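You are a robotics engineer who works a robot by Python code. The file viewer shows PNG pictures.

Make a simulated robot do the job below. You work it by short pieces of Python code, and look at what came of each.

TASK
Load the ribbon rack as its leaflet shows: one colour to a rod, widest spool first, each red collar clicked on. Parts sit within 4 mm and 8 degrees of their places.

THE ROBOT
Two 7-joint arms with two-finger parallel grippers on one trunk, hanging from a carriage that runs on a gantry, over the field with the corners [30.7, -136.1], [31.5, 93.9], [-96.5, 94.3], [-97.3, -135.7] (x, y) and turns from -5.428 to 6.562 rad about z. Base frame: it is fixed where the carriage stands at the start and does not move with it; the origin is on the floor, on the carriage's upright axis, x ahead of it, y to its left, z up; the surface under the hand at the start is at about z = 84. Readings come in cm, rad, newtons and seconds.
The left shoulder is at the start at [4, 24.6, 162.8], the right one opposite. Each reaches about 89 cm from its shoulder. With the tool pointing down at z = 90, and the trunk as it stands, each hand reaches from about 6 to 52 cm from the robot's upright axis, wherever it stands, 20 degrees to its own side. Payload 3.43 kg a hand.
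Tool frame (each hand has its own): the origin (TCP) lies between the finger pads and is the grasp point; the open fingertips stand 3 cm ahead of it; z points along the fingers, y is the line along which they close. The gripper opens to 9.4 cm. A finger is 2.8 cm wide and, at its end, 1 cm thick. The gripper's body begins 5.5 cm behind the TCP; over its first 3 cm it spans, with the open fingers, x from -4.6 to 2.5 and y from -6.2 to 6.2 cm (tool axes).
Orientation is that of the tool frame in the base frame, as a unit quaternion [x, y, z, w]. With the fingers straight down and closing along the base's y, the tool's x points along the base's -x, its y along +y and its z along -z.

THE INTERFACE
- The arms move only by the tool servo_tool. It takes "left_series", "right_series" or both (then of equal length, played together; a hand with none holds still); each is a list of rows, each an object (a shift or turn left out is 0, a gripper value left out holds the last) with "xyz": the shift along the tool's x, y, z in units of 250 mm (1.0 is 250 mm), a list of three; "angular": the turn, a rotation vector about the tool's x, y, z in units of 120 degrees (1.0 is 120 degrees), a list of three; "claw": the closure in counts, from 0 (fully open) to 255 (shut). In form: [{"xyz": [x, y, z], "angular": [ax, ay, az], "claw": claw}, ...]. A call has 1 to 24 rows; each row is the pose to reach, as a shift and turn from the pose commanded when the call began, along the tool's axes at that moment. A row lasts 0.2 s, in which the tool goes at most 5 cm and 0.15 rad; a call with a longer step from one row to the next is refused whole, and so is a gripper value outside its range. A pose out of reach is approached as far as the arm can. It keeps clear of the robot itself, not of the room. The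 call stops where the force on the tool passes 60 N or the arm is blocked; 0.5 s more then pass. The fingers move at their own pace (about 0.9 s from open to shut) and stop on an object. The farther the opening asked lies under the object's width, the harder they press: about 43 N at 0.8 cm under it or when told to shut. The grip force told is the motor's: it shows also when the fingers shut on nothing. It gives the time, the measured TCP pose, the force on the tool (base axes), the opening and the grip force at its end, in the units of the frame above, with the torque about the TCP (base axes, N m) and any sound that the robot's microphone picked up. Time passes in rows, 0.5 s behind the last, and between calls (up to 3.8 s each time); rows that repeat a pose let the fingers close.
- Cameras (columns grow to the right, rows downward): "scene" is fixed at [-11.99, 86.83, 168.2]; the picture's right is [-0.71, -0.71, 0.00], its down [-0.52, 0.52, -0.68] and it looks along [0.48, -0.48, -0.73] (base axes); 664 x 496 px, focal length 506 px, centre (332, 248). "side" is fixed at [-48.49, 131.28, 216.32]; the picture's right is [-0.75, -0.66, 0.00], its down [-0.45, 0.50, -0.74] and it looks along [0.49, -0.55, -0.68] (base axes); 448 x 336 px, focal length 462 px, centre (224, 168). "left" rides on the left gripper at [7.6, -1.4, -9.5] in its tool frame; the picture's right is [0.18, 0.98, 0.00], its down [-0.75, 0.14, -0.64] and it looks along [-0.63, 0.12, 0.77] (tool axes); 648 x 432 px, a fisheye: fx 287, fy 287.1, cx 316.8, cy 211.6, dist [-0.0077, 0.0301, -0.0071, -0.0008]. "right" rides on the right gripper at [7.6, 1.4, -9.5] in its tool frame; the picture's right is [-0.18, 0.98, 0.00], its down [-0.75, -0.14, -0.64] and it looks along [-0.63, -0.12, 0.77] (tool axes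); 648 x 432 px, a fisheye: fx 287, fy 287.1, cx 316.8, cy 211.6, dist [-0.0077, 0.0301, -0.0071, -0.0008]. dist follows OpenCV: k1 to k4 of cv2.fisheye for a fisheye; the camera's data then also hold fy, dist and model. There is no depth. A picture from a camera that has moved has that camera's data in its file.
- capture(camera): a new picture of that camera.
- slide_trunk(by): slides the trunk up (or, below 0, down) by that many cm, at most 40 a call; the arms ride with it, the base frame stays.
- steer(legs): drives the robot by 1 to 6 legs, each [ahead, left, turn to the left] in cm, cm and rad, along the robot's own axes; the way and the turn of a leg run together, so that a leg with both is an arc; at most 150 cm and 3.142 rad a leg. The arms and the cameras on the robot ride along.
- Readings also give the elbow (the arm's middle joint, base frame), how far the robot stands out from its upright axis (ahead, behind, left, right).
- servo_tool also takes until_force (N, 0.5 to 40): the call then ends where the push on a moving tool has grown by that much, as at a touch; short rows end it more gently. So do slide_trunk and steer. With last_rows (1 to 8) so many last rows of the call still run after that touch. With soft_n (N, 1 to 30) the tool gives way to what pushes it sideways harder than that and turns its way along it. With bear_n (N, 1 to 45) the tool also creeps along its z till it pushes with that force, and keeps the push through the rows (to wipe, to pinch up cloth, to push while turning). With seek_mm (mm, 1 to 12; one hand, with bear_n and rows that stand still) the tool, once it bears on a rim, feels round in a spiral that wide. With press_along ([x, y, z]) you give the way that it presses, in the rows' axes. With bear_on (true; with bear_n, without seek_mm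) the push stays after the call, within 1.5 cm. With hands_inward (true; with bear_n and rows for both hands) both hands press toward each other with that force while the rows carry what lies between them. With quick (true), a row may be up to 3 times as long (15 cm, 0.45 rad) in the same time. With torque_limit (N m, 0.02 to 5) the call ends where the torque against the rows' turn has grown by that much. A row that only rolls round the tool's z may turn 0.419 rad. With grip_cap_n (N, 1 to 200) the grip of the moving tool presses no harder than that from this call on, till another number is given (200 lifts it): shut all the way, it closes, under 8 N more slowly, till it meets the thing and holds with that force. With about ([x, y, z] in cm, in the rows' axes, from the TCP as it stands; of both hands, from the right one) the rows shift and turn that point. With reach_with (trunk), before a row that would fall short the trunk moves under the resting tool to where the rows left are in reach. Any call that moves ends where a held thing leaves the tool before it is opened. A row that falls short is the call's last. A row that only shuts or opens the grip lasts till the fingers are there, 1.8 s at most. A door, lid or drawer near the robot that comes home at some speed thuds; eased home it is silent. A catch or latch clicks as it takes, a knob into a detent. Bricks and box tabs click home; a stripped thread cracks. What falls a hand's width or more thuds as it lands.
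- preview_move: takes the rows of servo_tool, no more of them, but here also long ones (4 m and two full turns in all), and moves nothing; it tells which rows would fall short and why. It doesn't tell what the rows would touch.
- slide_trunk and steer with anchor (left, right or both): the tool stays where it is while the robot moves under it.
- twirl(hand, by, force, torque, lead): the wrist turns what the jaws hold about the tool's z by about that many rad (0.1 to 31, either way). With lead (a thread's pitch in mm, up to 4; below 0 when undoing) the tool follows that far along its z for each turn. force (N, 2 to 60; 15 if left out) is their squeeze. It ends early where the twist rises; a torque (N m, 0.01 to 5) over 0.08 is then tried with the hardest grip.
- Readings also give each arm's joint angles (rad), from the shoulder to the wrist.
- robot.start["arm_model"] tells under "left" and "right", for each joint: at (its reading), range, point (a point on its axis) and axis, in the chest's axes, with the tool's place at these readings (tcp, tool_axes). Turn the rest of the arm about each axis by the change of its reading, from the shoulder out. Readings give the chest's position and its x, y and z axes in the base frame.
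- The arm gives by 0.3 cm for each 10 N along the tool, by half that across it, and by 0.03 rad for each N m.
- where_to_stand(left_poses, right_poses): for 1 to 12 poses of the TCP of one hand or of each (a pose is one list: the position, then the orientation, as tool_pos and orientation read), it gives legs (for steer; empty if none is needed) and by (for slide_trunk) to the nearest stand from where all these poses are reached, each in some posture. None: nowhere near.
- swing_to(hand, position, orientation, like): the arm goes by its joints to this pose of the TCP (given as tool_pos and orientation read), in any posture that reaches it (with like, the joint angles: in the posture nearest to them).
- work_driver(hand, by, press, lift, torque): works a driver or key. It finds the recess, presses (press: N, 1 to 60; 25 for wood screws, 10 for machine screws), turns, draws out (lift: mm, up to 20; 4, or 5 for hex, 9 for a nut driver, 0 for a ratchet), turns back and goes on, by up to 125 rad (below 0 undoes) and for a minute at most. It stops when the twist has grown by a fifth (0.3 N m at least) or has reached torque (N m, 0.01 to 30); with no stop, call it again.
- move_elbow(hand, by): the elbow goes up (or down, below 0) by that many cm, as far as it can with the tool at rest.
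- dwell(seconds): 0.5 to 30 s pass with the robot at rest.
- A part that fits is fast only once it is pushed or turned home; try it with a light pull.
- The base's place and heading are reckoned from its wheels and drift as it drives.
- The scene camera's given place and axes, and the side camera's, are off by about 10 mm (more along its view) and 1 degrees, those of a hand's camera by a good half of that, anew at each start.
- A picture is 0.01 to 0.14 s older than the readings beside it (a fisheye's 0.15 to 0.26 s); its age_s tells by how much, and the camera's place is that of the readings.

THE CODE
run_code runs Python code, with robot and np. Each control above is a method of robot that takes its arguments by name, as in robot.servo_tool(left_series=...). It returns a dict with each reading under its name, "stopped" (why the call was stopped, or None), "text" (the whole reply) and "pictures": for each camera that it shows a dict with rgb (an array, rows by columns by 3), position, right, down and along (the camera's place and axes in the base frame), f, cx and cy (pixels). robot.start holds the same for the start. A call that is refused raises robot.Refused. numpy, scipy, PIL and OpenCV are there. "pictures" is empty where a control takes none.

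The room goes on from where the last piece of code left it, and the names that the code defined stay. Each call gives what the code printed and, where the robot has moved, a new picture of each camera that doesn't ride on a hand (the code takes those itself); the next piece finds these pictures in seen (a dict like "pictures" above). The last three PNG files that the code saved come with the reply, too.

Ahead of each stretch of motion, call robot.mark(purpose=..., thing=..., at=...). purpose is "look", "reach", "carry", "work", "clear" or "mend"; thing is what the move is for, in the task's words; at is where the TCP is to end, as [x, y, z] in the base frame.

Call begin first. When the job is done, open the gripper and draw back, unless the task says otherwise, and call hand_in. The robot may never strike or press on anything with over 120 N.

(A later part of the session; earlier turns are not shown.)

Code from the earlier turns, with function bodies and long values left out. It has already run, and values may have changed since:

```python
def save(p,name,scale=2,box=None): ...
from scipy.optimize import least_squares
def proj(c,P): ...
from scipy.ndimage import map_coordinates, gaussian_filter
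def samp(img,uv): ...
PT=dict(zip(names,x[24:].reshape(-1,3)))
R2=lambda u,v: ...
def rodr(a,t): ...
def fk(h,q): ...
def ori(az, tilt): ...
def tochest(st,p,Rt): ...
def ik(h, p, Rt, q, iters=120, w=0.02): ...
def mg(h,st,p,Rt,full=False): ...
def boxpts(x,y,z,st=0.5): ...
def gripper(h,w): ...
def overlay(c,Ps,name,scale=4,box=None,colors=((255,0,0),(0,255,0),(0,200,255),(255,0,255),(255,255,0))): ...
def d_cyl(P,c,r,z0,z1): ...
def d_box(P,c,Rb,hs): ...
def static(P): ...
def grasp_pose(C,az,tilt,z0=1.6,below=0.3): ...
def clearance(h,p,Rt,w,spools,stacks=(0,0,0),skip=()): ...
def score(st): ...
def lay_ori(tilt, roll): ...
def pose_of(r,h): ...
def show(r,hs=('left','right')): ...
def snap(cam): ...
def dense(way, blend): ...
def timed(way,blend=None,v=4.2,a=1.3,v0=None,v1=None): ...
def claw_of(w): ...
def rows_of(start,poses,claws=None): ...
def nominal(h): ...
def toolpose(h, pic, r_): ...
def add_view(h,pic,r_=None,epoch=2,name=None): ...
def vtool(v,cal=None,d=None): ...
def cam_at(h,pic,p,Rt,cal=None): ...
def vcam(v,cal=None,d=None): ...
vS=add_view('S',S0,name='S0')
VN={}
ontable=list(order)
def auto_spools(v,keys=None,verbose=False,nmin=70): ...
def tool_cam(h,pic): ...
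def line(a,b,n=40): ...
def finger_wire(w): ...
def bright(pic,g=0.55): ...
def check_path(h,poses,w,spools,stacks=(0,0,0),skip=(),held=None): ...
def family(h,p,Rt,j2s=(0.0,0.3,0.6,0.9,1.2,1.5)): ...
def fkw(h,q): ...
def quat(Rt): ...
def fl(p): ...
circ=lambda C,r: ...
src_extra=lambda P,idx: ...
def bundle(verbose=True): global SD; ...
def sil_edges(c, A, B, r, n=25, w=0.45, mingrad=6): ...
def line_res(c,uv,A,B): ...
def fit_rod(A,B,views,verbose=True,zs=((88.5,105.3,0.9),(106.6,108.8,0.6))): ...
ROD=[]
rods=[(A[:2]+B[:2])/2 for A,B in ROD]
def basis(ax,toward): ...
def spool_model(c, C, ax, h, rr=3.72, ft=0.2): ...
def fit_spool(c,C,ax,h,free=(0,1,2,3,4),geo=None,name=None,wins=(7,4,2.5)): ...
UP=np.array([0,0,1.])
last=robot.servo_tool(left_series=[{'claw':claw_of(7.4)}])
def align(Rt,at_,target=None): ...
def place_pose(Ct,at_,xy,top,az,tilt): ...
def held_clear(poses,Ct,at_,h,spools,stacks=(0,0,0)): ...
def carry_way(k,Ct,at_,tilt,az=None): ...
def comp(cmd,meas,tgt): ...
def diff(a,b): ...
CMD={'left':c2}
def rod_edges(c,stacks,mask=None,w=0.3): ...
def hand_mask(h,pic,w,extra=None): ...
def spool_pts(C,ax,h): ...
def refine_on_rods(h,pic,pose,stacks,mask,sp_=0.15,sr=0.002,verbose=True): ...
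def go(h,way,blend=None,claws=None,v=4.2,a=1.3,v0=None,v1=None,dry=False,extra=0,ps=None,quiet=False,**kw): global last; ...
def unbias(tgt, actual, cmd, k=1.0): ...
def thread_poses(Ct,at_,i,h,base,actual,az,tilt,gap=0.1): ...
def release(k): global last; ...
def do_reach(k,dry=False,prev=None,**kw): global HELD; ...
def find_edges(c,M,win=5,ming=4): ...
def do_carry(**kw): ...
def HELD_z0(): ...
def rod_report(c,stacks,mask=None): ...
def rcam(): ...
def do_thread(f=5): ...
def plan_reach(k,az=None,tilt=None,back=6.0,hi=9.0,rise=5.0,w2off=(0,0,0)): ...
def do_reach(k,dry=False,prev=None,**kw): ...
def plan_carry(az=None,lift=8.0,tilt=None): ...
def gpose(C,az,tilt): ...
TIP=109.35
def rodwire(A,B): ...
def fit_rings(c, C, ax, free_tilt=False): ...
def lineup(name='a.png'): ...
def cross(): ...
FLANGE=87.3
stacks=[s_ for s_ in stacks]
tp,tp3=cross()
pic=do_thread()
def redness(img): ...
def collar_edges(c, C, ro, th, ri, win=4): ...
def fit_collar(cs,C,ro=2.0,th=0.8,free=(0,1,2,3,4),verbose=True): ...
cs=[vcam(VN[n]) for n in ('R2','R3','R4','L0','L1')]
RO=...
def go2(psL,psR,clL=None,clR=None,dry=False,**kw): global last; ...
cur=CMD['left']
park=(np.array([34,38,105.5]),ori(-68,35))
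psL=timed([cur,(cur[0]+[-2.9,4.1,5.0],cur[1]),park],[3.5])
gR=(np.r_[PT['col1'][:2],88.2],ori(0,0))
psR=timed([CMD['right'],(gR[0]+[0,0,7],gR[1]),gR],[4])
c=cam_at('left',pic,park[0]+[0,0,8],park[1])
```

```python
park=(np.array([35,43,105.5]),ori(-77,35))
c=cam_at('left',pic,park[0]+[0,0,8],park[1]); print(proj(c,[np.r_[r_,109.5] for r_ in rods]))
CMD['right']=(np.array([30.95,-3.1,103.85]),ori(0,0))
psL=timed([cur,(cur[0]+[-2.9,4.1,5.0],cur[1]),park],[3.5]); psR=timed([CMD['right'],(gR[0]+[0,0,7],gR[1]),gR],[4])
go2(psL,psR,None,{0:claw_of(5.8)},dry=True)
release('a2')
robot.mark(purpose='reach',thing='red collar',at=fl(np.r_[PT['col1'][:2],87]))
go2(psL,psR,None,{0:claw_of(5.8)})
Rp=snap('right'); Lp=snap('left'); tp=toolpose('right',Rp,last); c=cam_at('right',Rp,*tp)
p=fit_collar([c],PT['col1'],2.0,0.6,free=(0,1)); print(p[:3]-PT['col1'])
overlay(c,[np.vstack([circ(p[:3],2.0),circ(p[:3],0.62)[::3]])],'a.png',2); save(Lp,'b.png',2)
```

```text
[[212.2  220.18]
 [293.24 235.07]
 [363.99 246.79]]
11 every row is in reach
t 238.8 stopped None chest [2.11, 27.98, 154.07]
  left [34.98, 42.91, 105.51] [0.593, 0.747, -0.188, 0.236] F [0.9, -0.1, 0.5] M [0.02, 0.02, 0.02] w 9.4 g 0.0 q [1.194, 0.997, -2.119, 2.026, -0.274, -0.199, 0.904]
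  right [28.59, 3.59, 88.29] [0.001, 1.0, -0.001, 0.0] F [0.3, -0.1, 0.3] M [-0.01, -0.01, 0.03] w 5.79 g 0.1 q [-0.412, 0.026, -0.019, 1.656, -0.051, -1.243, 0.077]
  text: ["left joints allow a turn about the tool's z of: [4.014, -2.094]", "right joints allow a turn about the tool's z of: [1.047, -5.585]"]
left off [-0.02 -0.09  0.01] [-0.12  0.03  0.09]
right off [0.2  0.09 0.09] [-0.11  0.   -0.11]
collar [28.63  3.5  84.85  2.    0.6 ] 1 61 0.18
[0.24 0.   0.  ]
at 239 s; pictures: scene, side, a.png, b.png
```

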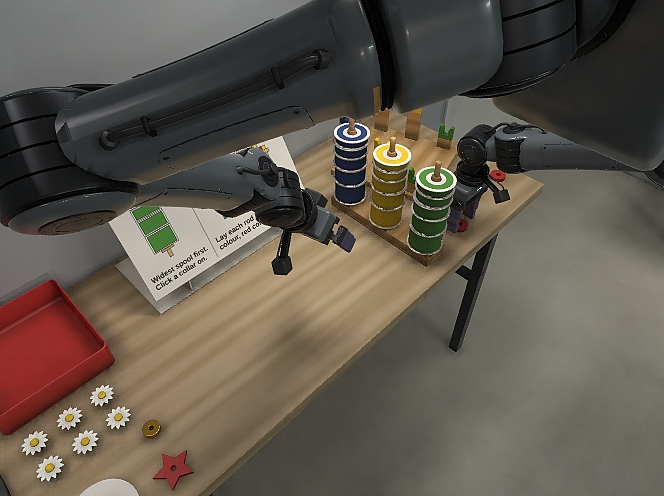

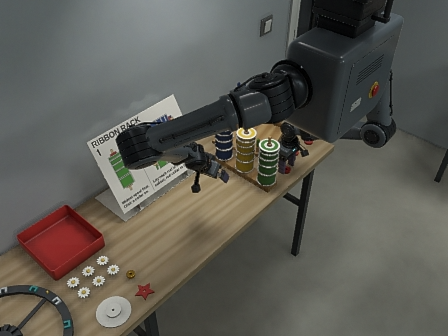

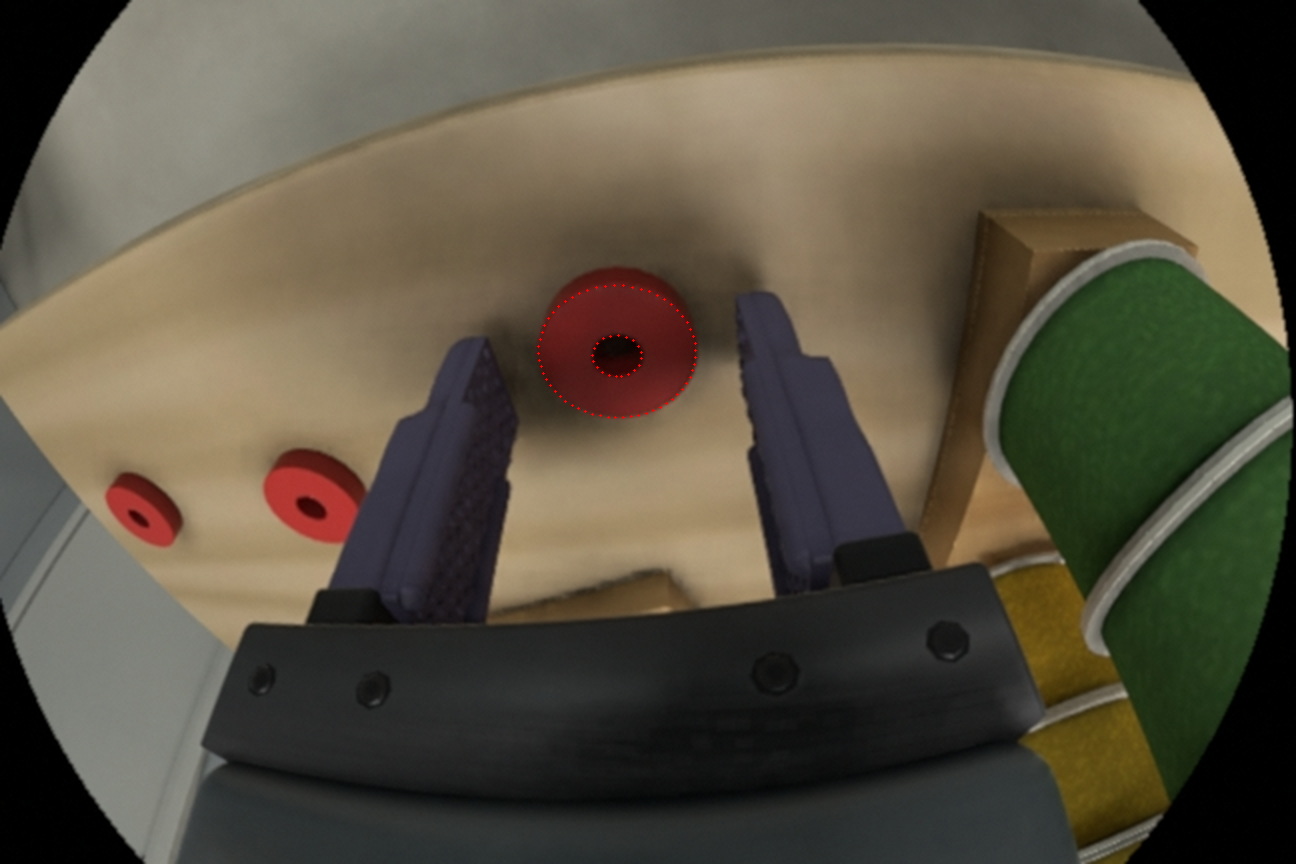

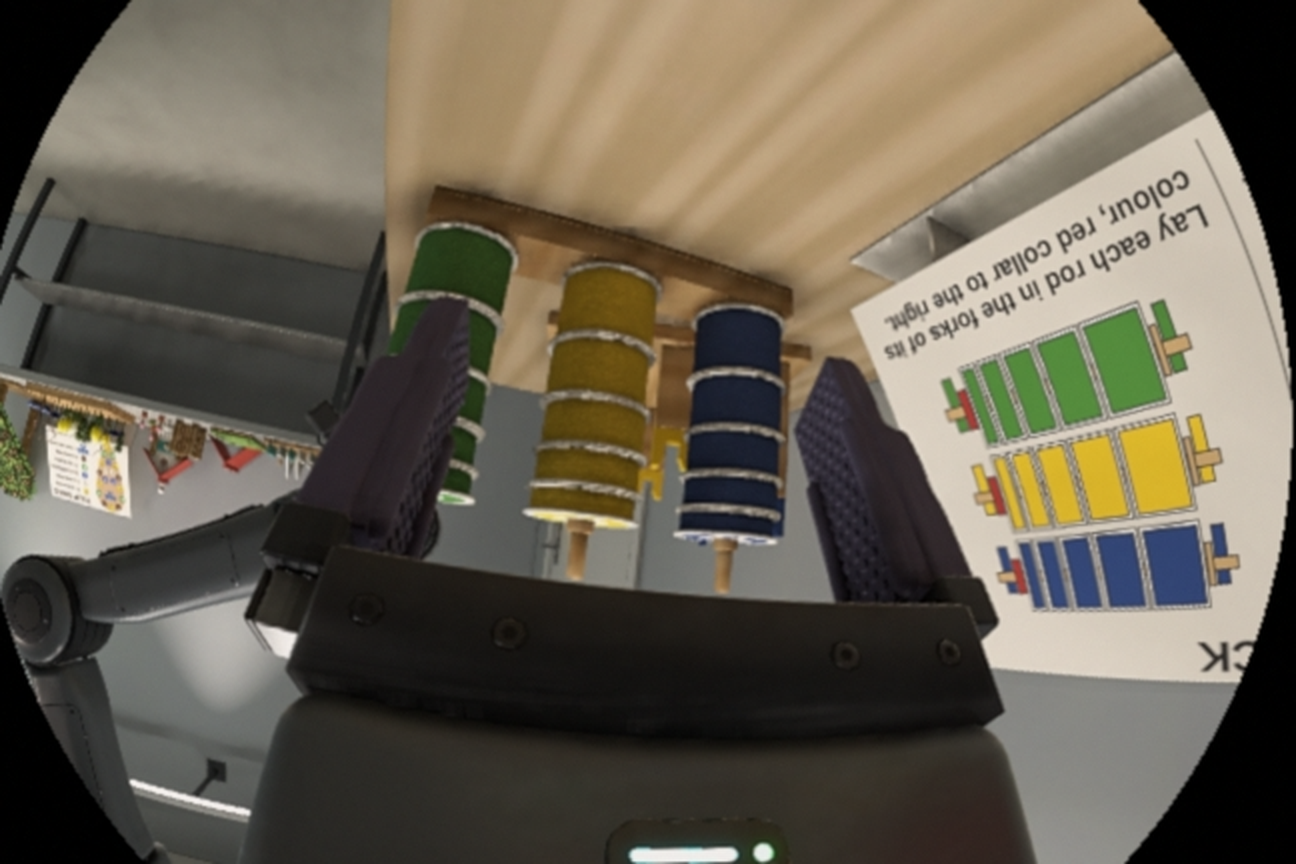

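```python
CMD['right']=(CMD['right'][0]+[0.15,0.06,0.08],CMD['right'][1])
p0=CMD['right'][0]; tgt=np.array([28.6,3.5,86.3]); print(p0)
ps=[(np.r_[tgt[:2],z],ori(0,0)) for z in (87.7,87.3,87.05,86.85,86.65,86.45,86.3)]
go('right',None,ps=ps,until_force=3)
Rp=snap('right'); save(Rp,'a.png',2)
```

```text
[28.54  3.56 88.28]
t 240.3 right [28.48, 3.49, 86.98] off [-0.12 -0.01  0.68] [-0.11  0.   -0.11] F [-1.1, 0.0, -0.2] w 5.79 g 0.0 q [-0.4   0.03 -0.02  1.61 -0.05 -1.21  0.08] z 154.07 stopped in row 5 (right hand): the force on the tool changed by as much as was asked; the commanded pose now lies on the row's line, as far along as the tool got ["stopped in row 5 (right hand): the force on the tool changed by as much as was asked; the commanded pose now lies on the row's line, as far along as the tool got"]
at 240 s; pictures: scene, side, a.png
```

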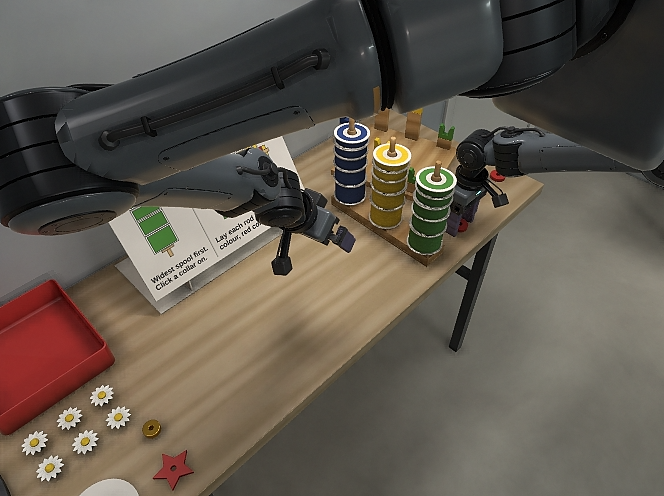

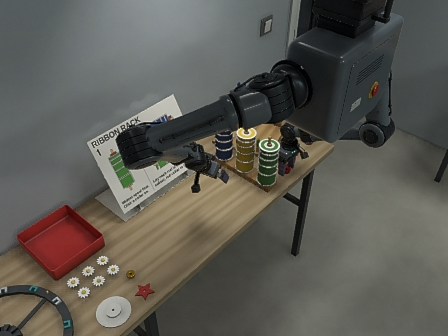

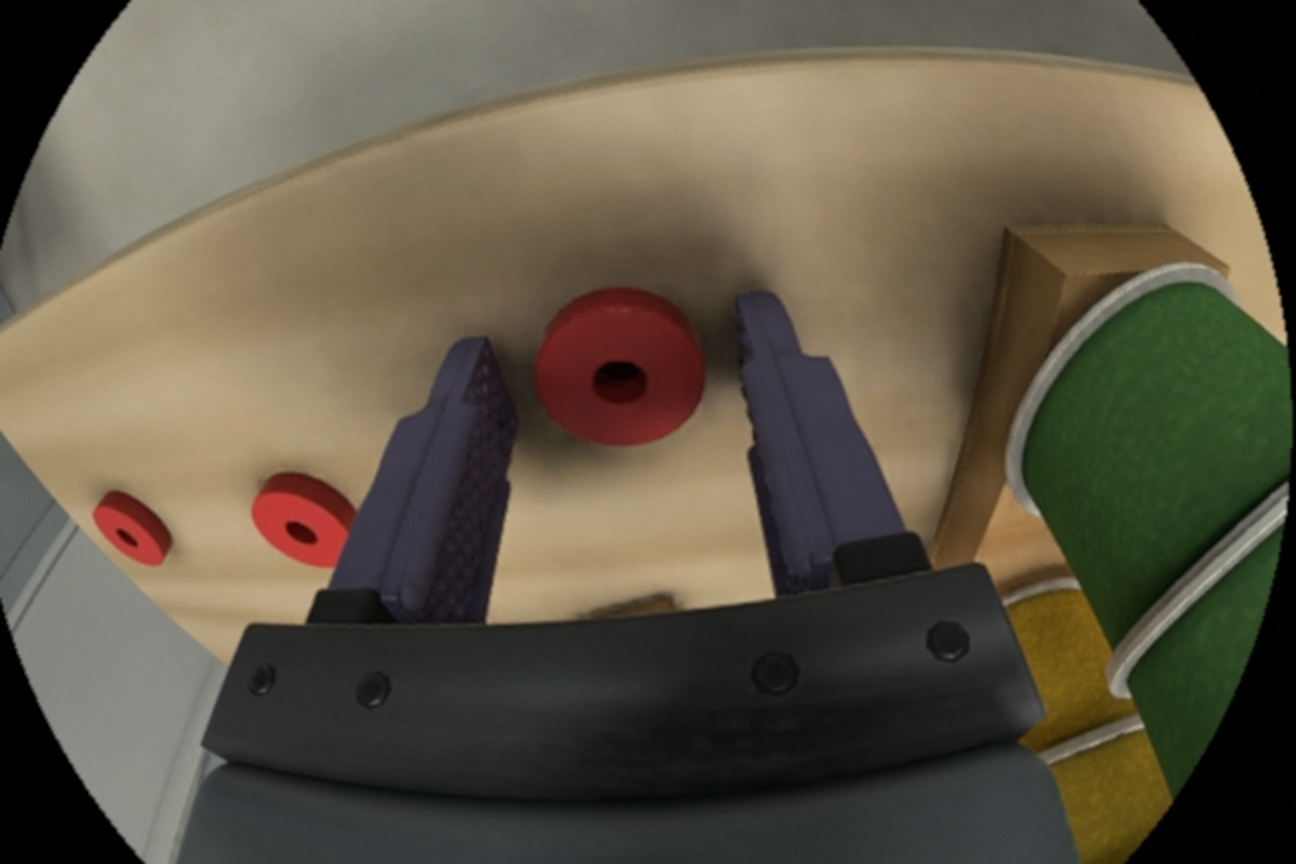

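```python
CMD['right']=(np.array([28.55,3.5,86.95]),ori(0,0))
g=(np.array([28.55,3.5,87.05]),ori(0,0))
go('right',None,ps=[g,g],claws={1:claw_of(3.0)}); assert 3.6<last['right_width']<4.1
Rg=snap('right')
robot.mark(purpose='carry',thing='red collar',at=fl(np.r_[rods[0],109]))
z0=last['chest position'][2]; last=robot.slide_trunk(by=8.5); show(last)
dz=last['chest position'][2]-z0
for h in CMD: CMD[h]=(CMD[h][0]+[0,0,8.5],CMD[h][1]); print(h,diff(pose_of(last,h),CMD[h]))
ST=(2.0,27.95,0,162.5)
Rp=snap('right'); Lp=snap('left'); save(Lp,'b.png',2); save(Rp,'a.png',2); save(bright(Rp,0.6),'c.png',10,(255,130,365,235))
```

```text
t 241.2 right [28.52, 3.59, 87.09] off [-0.03  0.09  0.04] [-0.11  0.   -0.11] F [1.0, -0.4, -0.1] w 3.84 g 37.0 q [-0.4   0.03 -0.02  1.61 -0.05 -1.22  0.08] z 154.07  
t 242.8 stopped None chest [2.03, 27.81, 162.48]
  left [35.02, 43.0, 114.01] [0.592, 0.748, -0.187, 0.235] F [-0.1, -0.1, 0.5] M [-0.03, -0.01, -0.01] w 9.4 g 0.2 q [1.192, 0.993, -2.119, 2.026, -0.272, -0.201, 0.906]
  right [28.45, 3.46, 95.53] [0.001, 1.0, -0.001, 0.0] F [0.0, -0.1, -0.5] M [0.02, -0.01, 0.0] w 3.84 g 36.9 q [-0.4, 0.026, -0.019, 1.613, -0.049, -1.213, 0.073]
left (array([0.02, 0.  , 0.01]), array([0.03, 0.1 , 0.25]))
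right (array([-0.1 , -0.04, -0.02]), array([-0.11,  0.  , -0.11]))
at 243 s; pictures: scene, side, b.png, a.png, c.png
```

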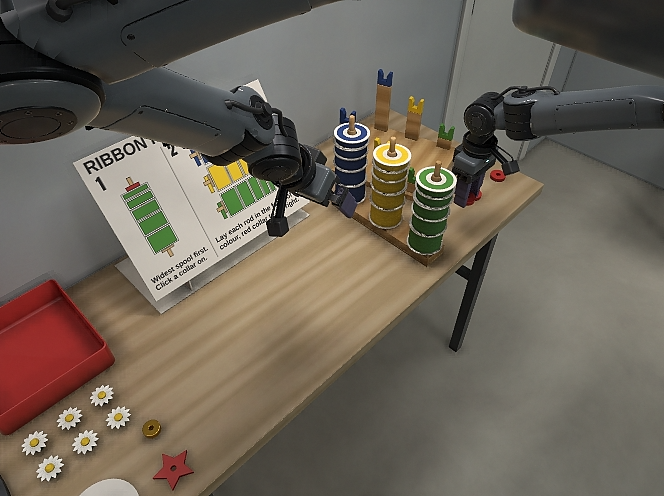

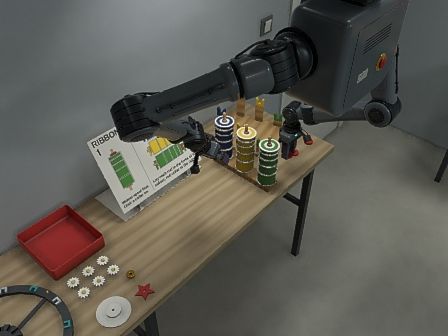

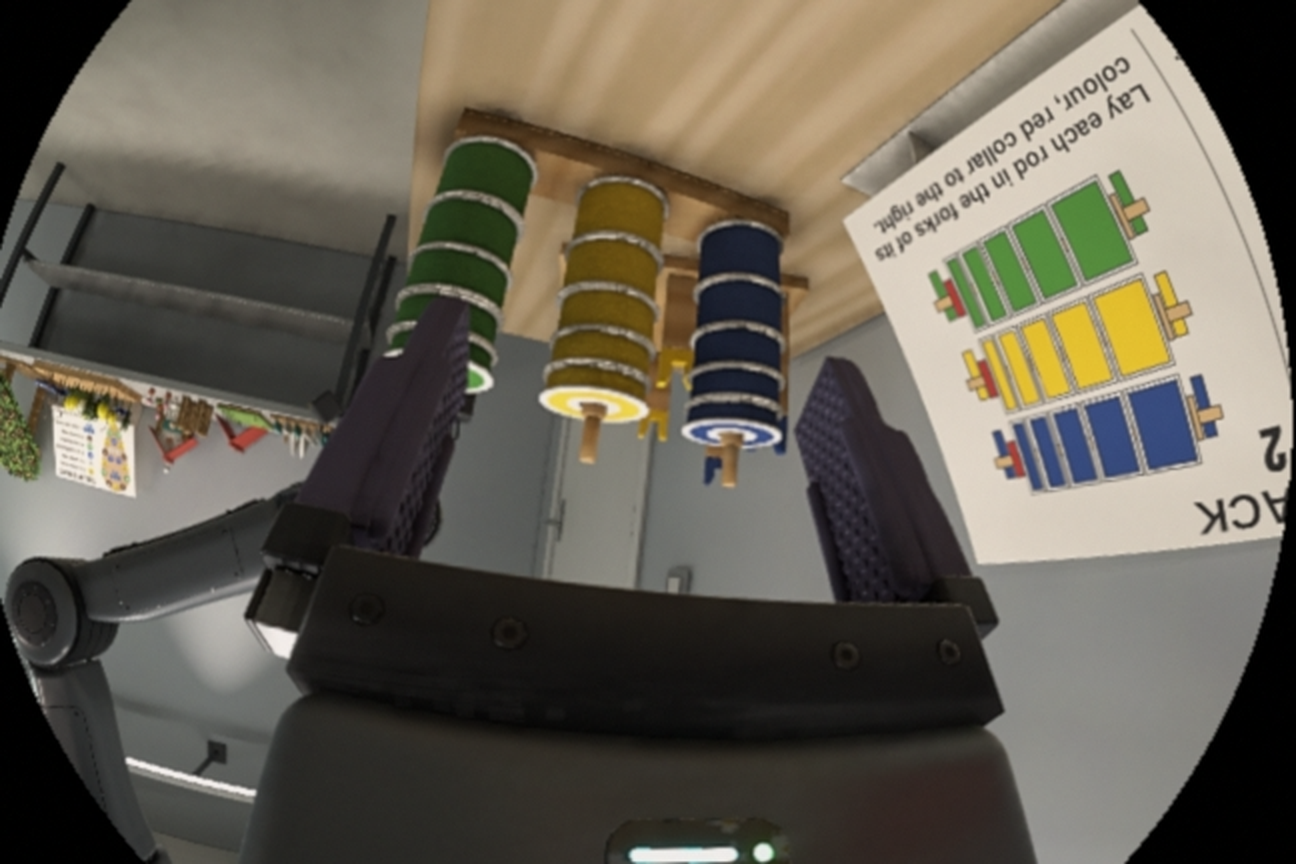

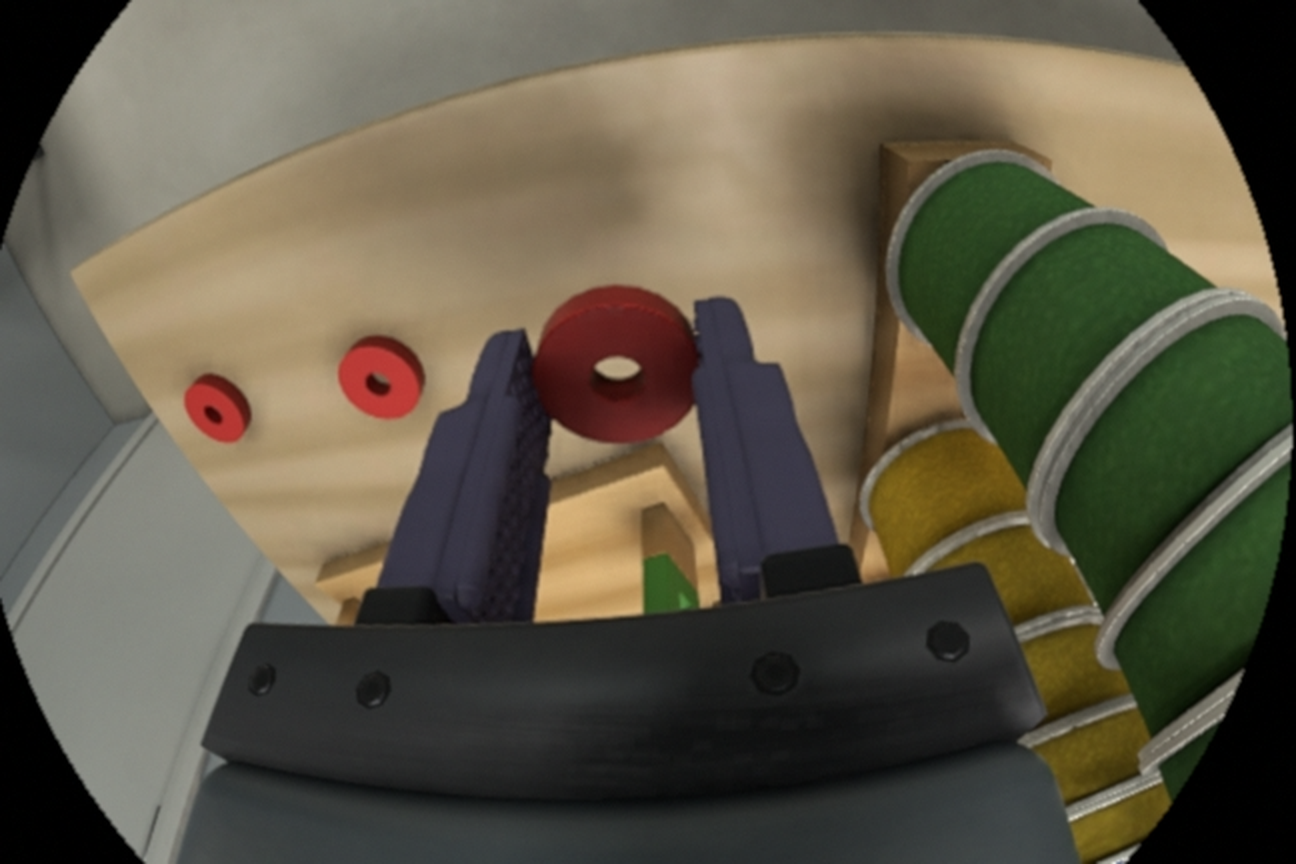

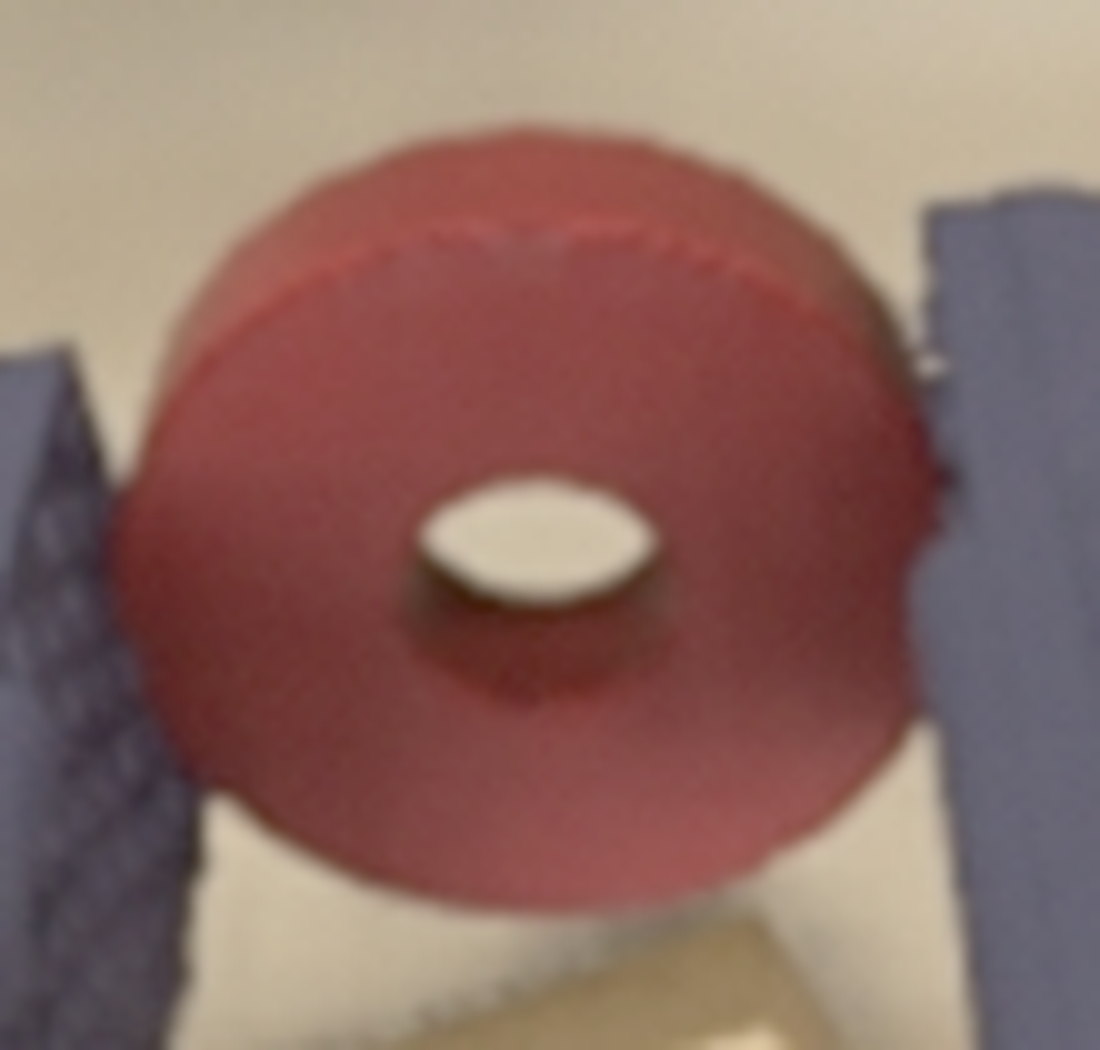

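```python
R00=ori(0,0)
def collar_in_hand(pic,C0=(0,0,-2.25),free=(0,1,2,4),th=0.8,name=None):
    c=cam_at('right',pic,np.zeros(3),R00); p=fit_collar([c],np.array(C0,float),2.0,th,free=free)
    if name: overlay(bright(c,0.6),[circ(p[:3],2.0),circ(p[:3]-[0,0,p[4]],2.0),circ(p[:3],0.65)[::2],circ(p[:3]-[0,0,p[4]],0.65)[::2]],name,10,(255,130,365,235))
    return p
pc=collar_in_hand(Rp,name='a.png'); pc2=collar_in_hand(Rp,free=(0,1),C0=(0,0,-2.25),th=0.8); pc2=collar_in_hand(Rp,free=(0,1,3,4),C0=(0,0,-2.27),th=0.8)
cur=CMD['right']; hov=(np.r_[rods[0]-pc[:2],TIP+0.7+3.05],R00)
way=[(np.r_[cur[0][:2]+[0,2],hov[0][2]+0.6],R00),hov]
ps=timed([cur]+way,[5]); _,ok=go('right',None,ps=ps,dry=True); print(check_path('right',ps,3.9,[],stacks)); print(np.array([p for p,_ in ps]))
for i in (1,2):
    ps2=timed([cur]+way+[(hov[0]+np.r_[rods[i]-rods[0],0],R00)],[5,0],v=6,a=3); print(robot.preview_move(right_series=rows_of(cur,ps2))['text'])
```

```text
collar [ 0.13 -0.12 -2.32  2.    1.06] 1 62 0.14
collar [ 0.01 -0.1  -2.25  2.    0.8 ] 1 61 0.38
collar [ 0.09 -0.11 -2.27  1.99  1.06] 1 62 0.14
11 rows; every row is in reach
[(0.6, 'rod0', 8), (0.7, 'rod0', 7), (0.8, 'rod0', 9)]
[[ 28.55   3.59  96.37]
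 [ 28.55   3.8   98.28]
 [ 28.55   4.13 101.27]
 [ 28.55   4.55 105.05]
 [ 28.55   4.97 108.88]
 [ 28.63   6.52 112.31]
 [ 28.86   9.82 113.44]
 [ 29.06  12.63 113.31]
 [ 29.21  14.69 113.2 ]
 [ 29.3   15.98 113.13]
 [ 29.34  16.51 113.1 ]]
every row is in reach
every row is in reach
at 243 s; pictures: scene, side, a.png
```

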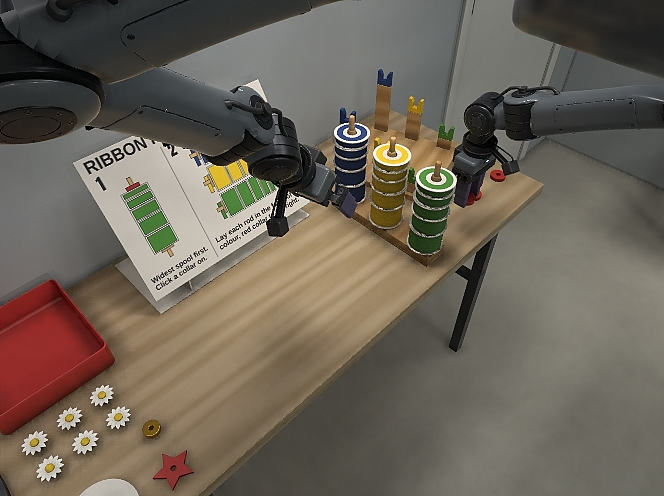

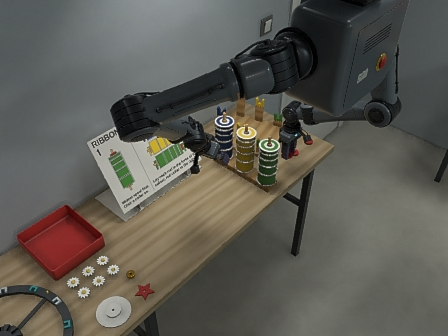

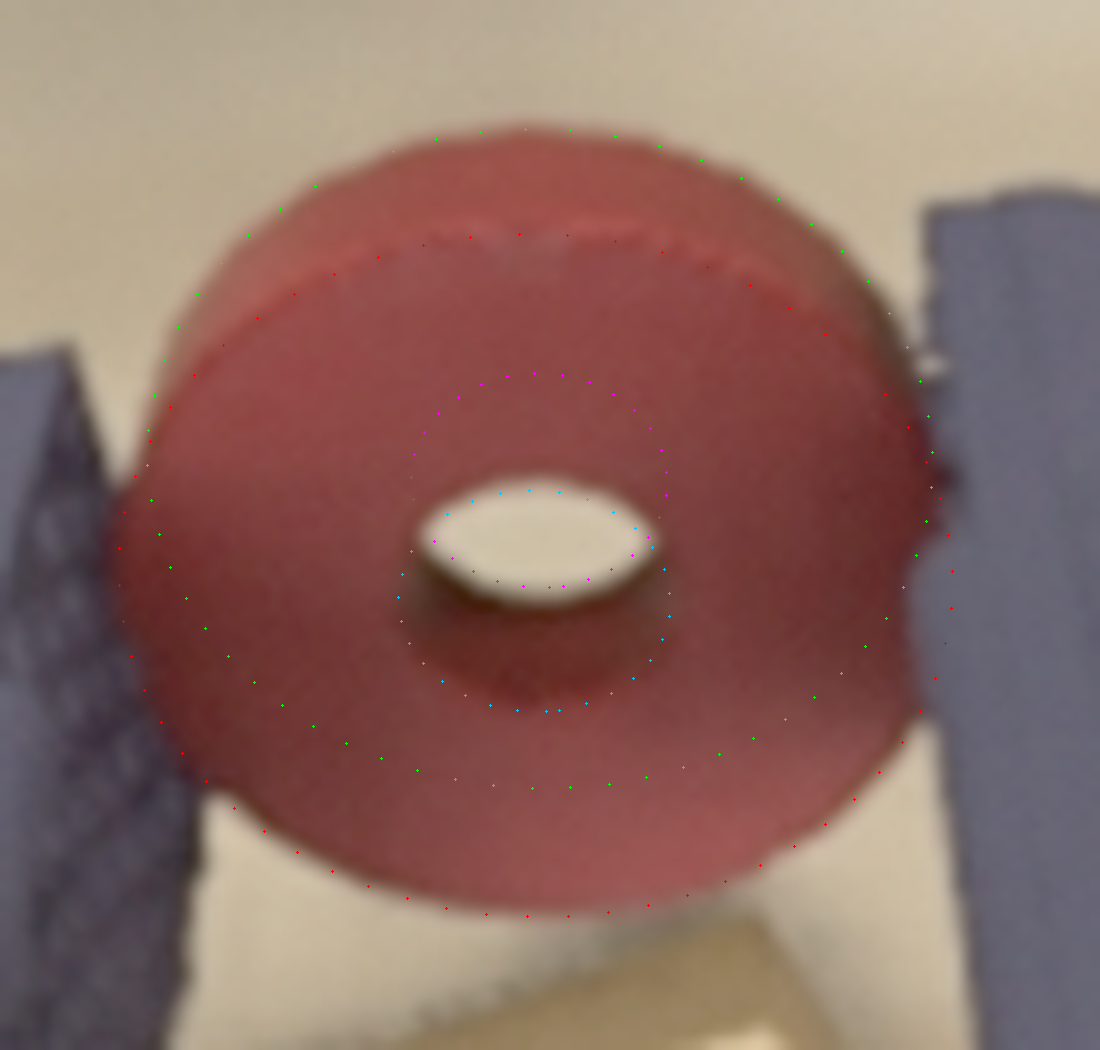

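```python
def collar_in_hand(pic,zb=-3.07,name=None):
    c=cam_at('right',pic,np.zeros(3),R00); p=np.array([0,-0.1,zb+0.95,1.96,0.95])
    for it in range(3): p=fit_collar([c],np.r_[p[:2],zb+p[4]],p[3],p[4],free=(0,1,3,4),verbose=it==2)
    if name: overlay(bright(c,0.6),[circ(p[:3],p[3]),circ(p[:3]-[0,0,p[4]],p[3]),circ(p[:3],0.65)[::2],circ(p[:3]-[0,0,p[4]],0.65)[::2]],name,10,(255,130,365,235))
    return p
pc=collar_in_hand(Rp)
hov=(np.r_[rods[0]-pc[:2],TIP+0.6+3.05],R00)
way=[(np.r_[cur[0][:2]+[0,2],hov[0][2]+2.0],R00),hov]
ps=timed([cur]+way,[5]); _,ok=go('right',None,ps=ps,dry=True); print(check_path('right',ps,3.9,[],stacks)); assert ok
go('right',None,ps=ps)
Rp=snap('right'); Sn=dict(vcam(vS)); Sn['rgb']=snap('scene')['rgb']
tp=toolpose('right',Rp,last); c=cam_at('right',Rp,*tp); STOP=FLANGE+17.9
for i in range(3): print(i,fit_rings(c,np.r_[rods[i],STOP],UP),rods[i])
print(*rod_report(c,stacks,hand_mask('right',Rp,3.9)),sep='\n')
overlay(c,[rodwire(*r_) for r_ in ROD],'a.png',2); overlay(bright(c,0.6),[rodwire(*r_) for r_ in ROD],'b.png',8,(235,70,385,235)); overlay(Sn,[rodwire(*r_) for r_ in ROD],'c.png',12,(400,120,480,200))
```

```text
collar [-0.07 -0.08 -2.04  1.95  1.03] 1 62 0.14
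11 rows; every row is in reach
[(0.7, 'rod0', 8), (0.7, 'rod0', 9), (1.0, 'rod0', 10)]
t 245.5 right [29.49, 16.37, 112.99] off [-0.05 -0.09 -0.01] [-0.11  0.   -0.11] F [0.7, -0.2, 0.2] w 3.84 g 36.5 q [-0.33  0.17 -0.47  2.09 -0.03 -1.72  0.53] z 162.48  
0 (array([ 29.36,  16.23, 105.4 ]), 57, np.float64(0.1916851436259015)) [29.46 16.38]
1 (array([ 40.83,  16.06, 105.3 ]), 61, np.float64(0.1295501889546164)) [40.96 16.32]
2 (array([ 38.21,  16.91, 113.81]), 7, np.float64(0.36913467759509294)) [52.47 16.27]
rod1 r0.6 n4 off -0.13 along [0.09 1.  ]
at 245 s; pictures: scene, side, a.png, b.png, c.png
```

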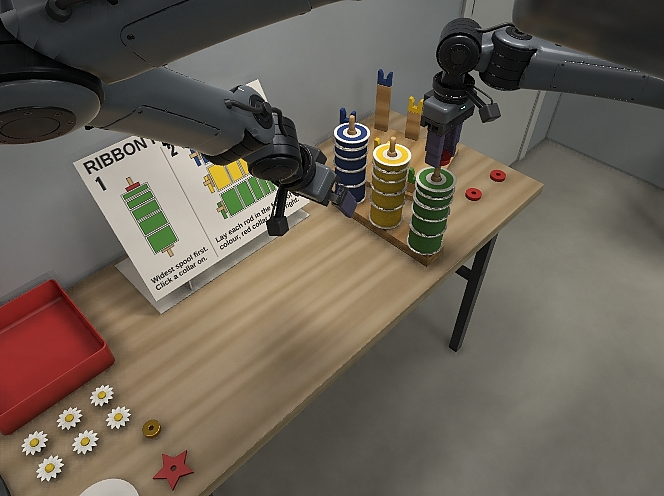

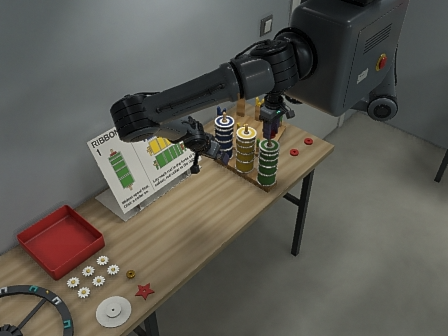

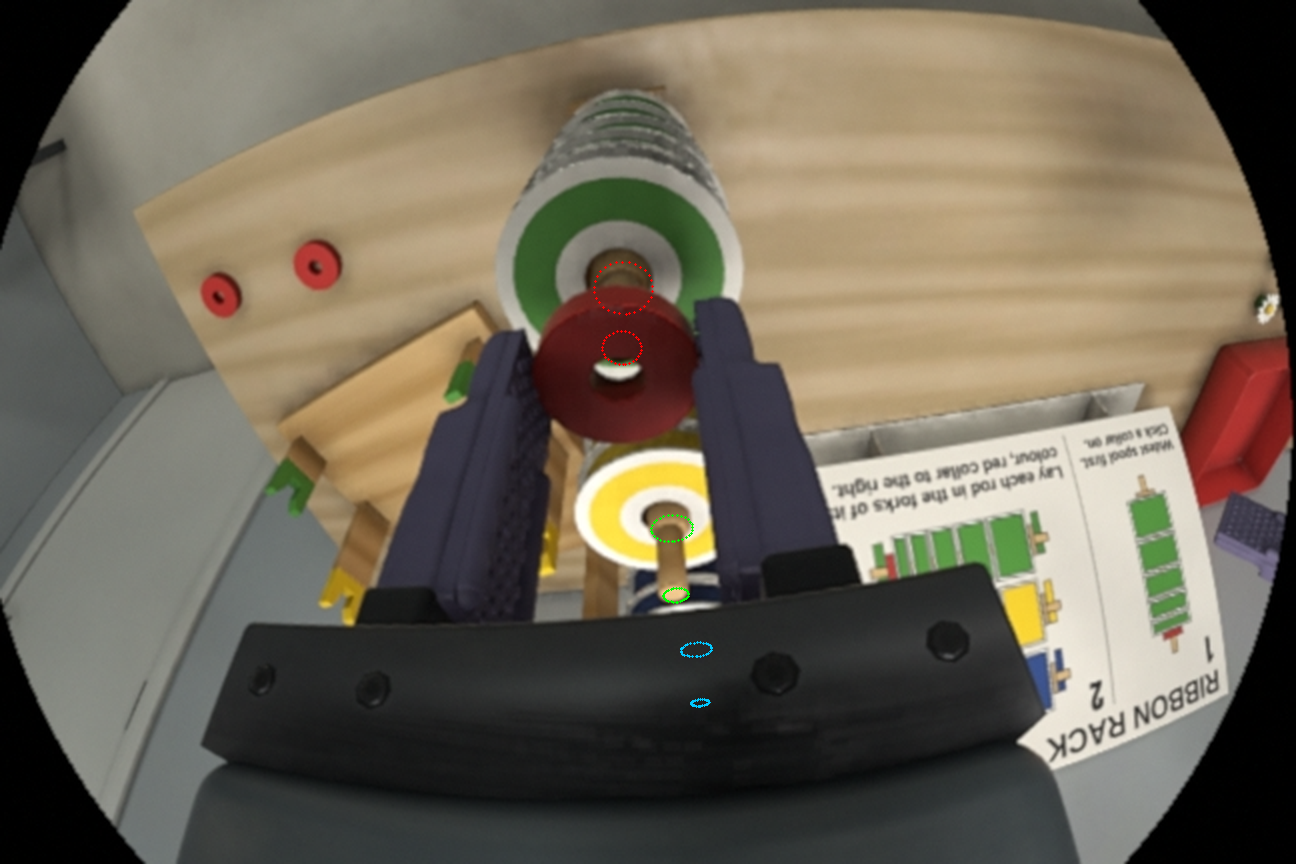

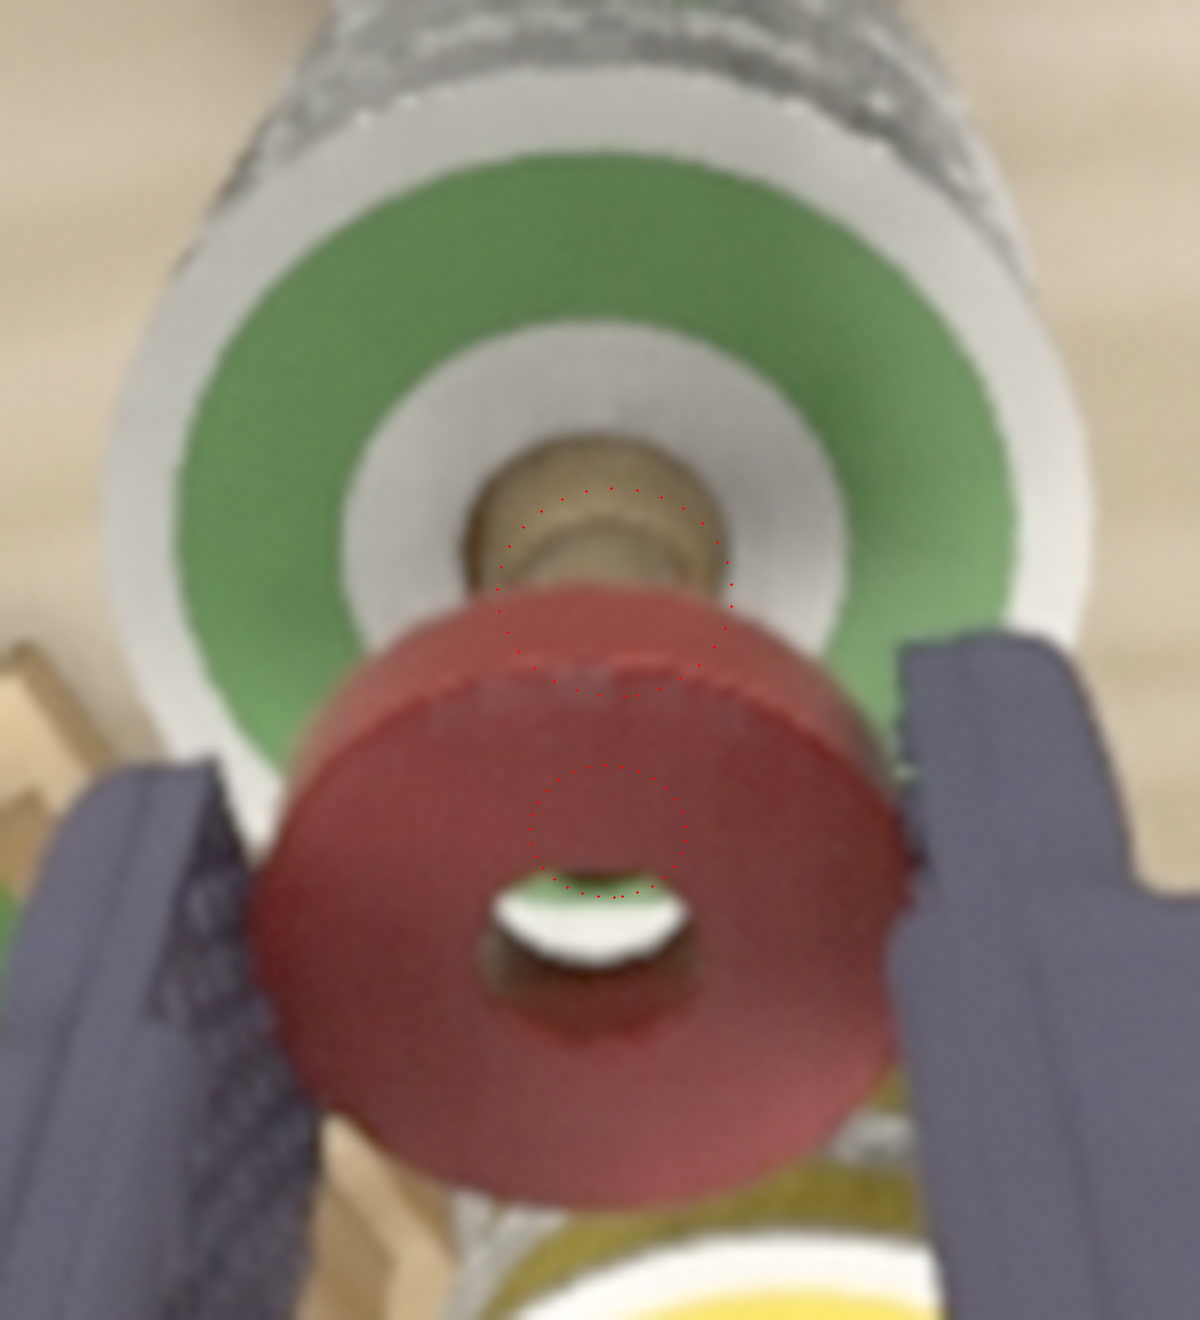

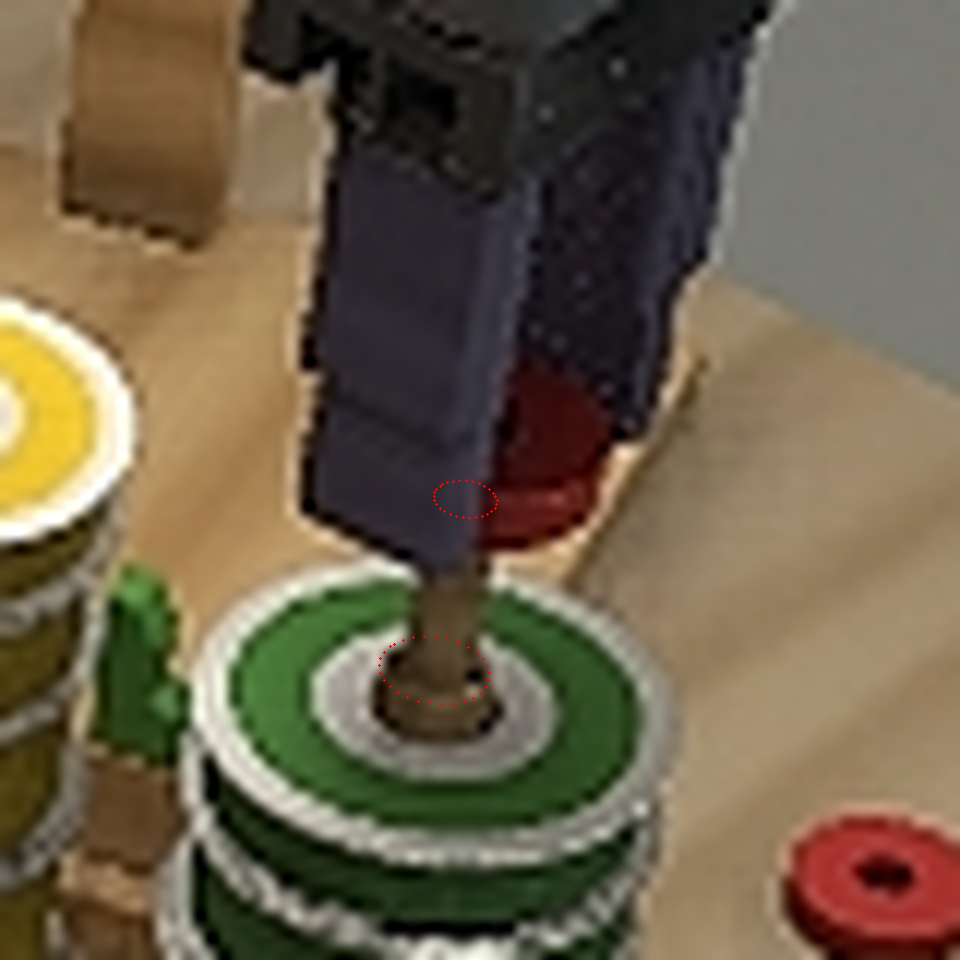

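```python
print(tp[0]+pc[:3])
p0=CMD['right'][0]+[-0.03,-0.02,0]; zs=[p0[2]-d for d in (0.25,0.55,0.85,1.3,1.8,2.3,2.8,3.2,3.5,3.8,4.1,4.3)]
robot.mark(purpose='work',thing='red collar',at=fl(np.r_[p0[:2],109.0]))
go('right',None,ps=[(np.r_[p0[:2],z],R00) for z in zs],until_force=5); print(last['text'][-300:])
CMD['right']=(np.r_[p0[:2],last['right_tool_pos'][2]],R00); print('collar bottom',last['right_tool_pos'][2]-3.07)
Rp=snap('right'); save(bright(Rp,0.6),'a.png',8,(235,70,385,235)); save(snap('scene'),'c.png',12,(400,120,480,200))
```

```text
[ 29.35  16.31 110.96]
t 248.5 right [29.32, 16.48, 109.26] off [-0.19  0.04  0.56] [-0.11 -0.11 -0.11] F [0.2, 1.1, -0.3] w 3.84 g 36.9 q [-0.33  0.18 -0.48  1.98 -0.03 -1.61  0.53] z 162.47 stopped in row 12 (right hand): the force on the tool changed by as much as was asked; the commanded pose now lies on the row's line, as far along as the tool got ['heard: snap', "stopped in row 12 (right hand): the force on the tool changed by as much as was asked; the commanded pose now lies on the row's line, as far along as the tool got"]
.6, 36.0]
chest position: [2.04, 27.82, 162.47]
chest axes: [[1.0, -0.0016, 0.0001], [0.0016, 1.0, 0.0], [-0.0001, 0.0, 1.0]]
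heard: snap
stopped in row 12 (right hand): the force on the tool changed by as much as was asked; the commanded pose now lies on the row's line, as far along as the tool got
collar bottom 106.19000000000001
at 249 s; pictures: scene, side, a.png, c.png
```

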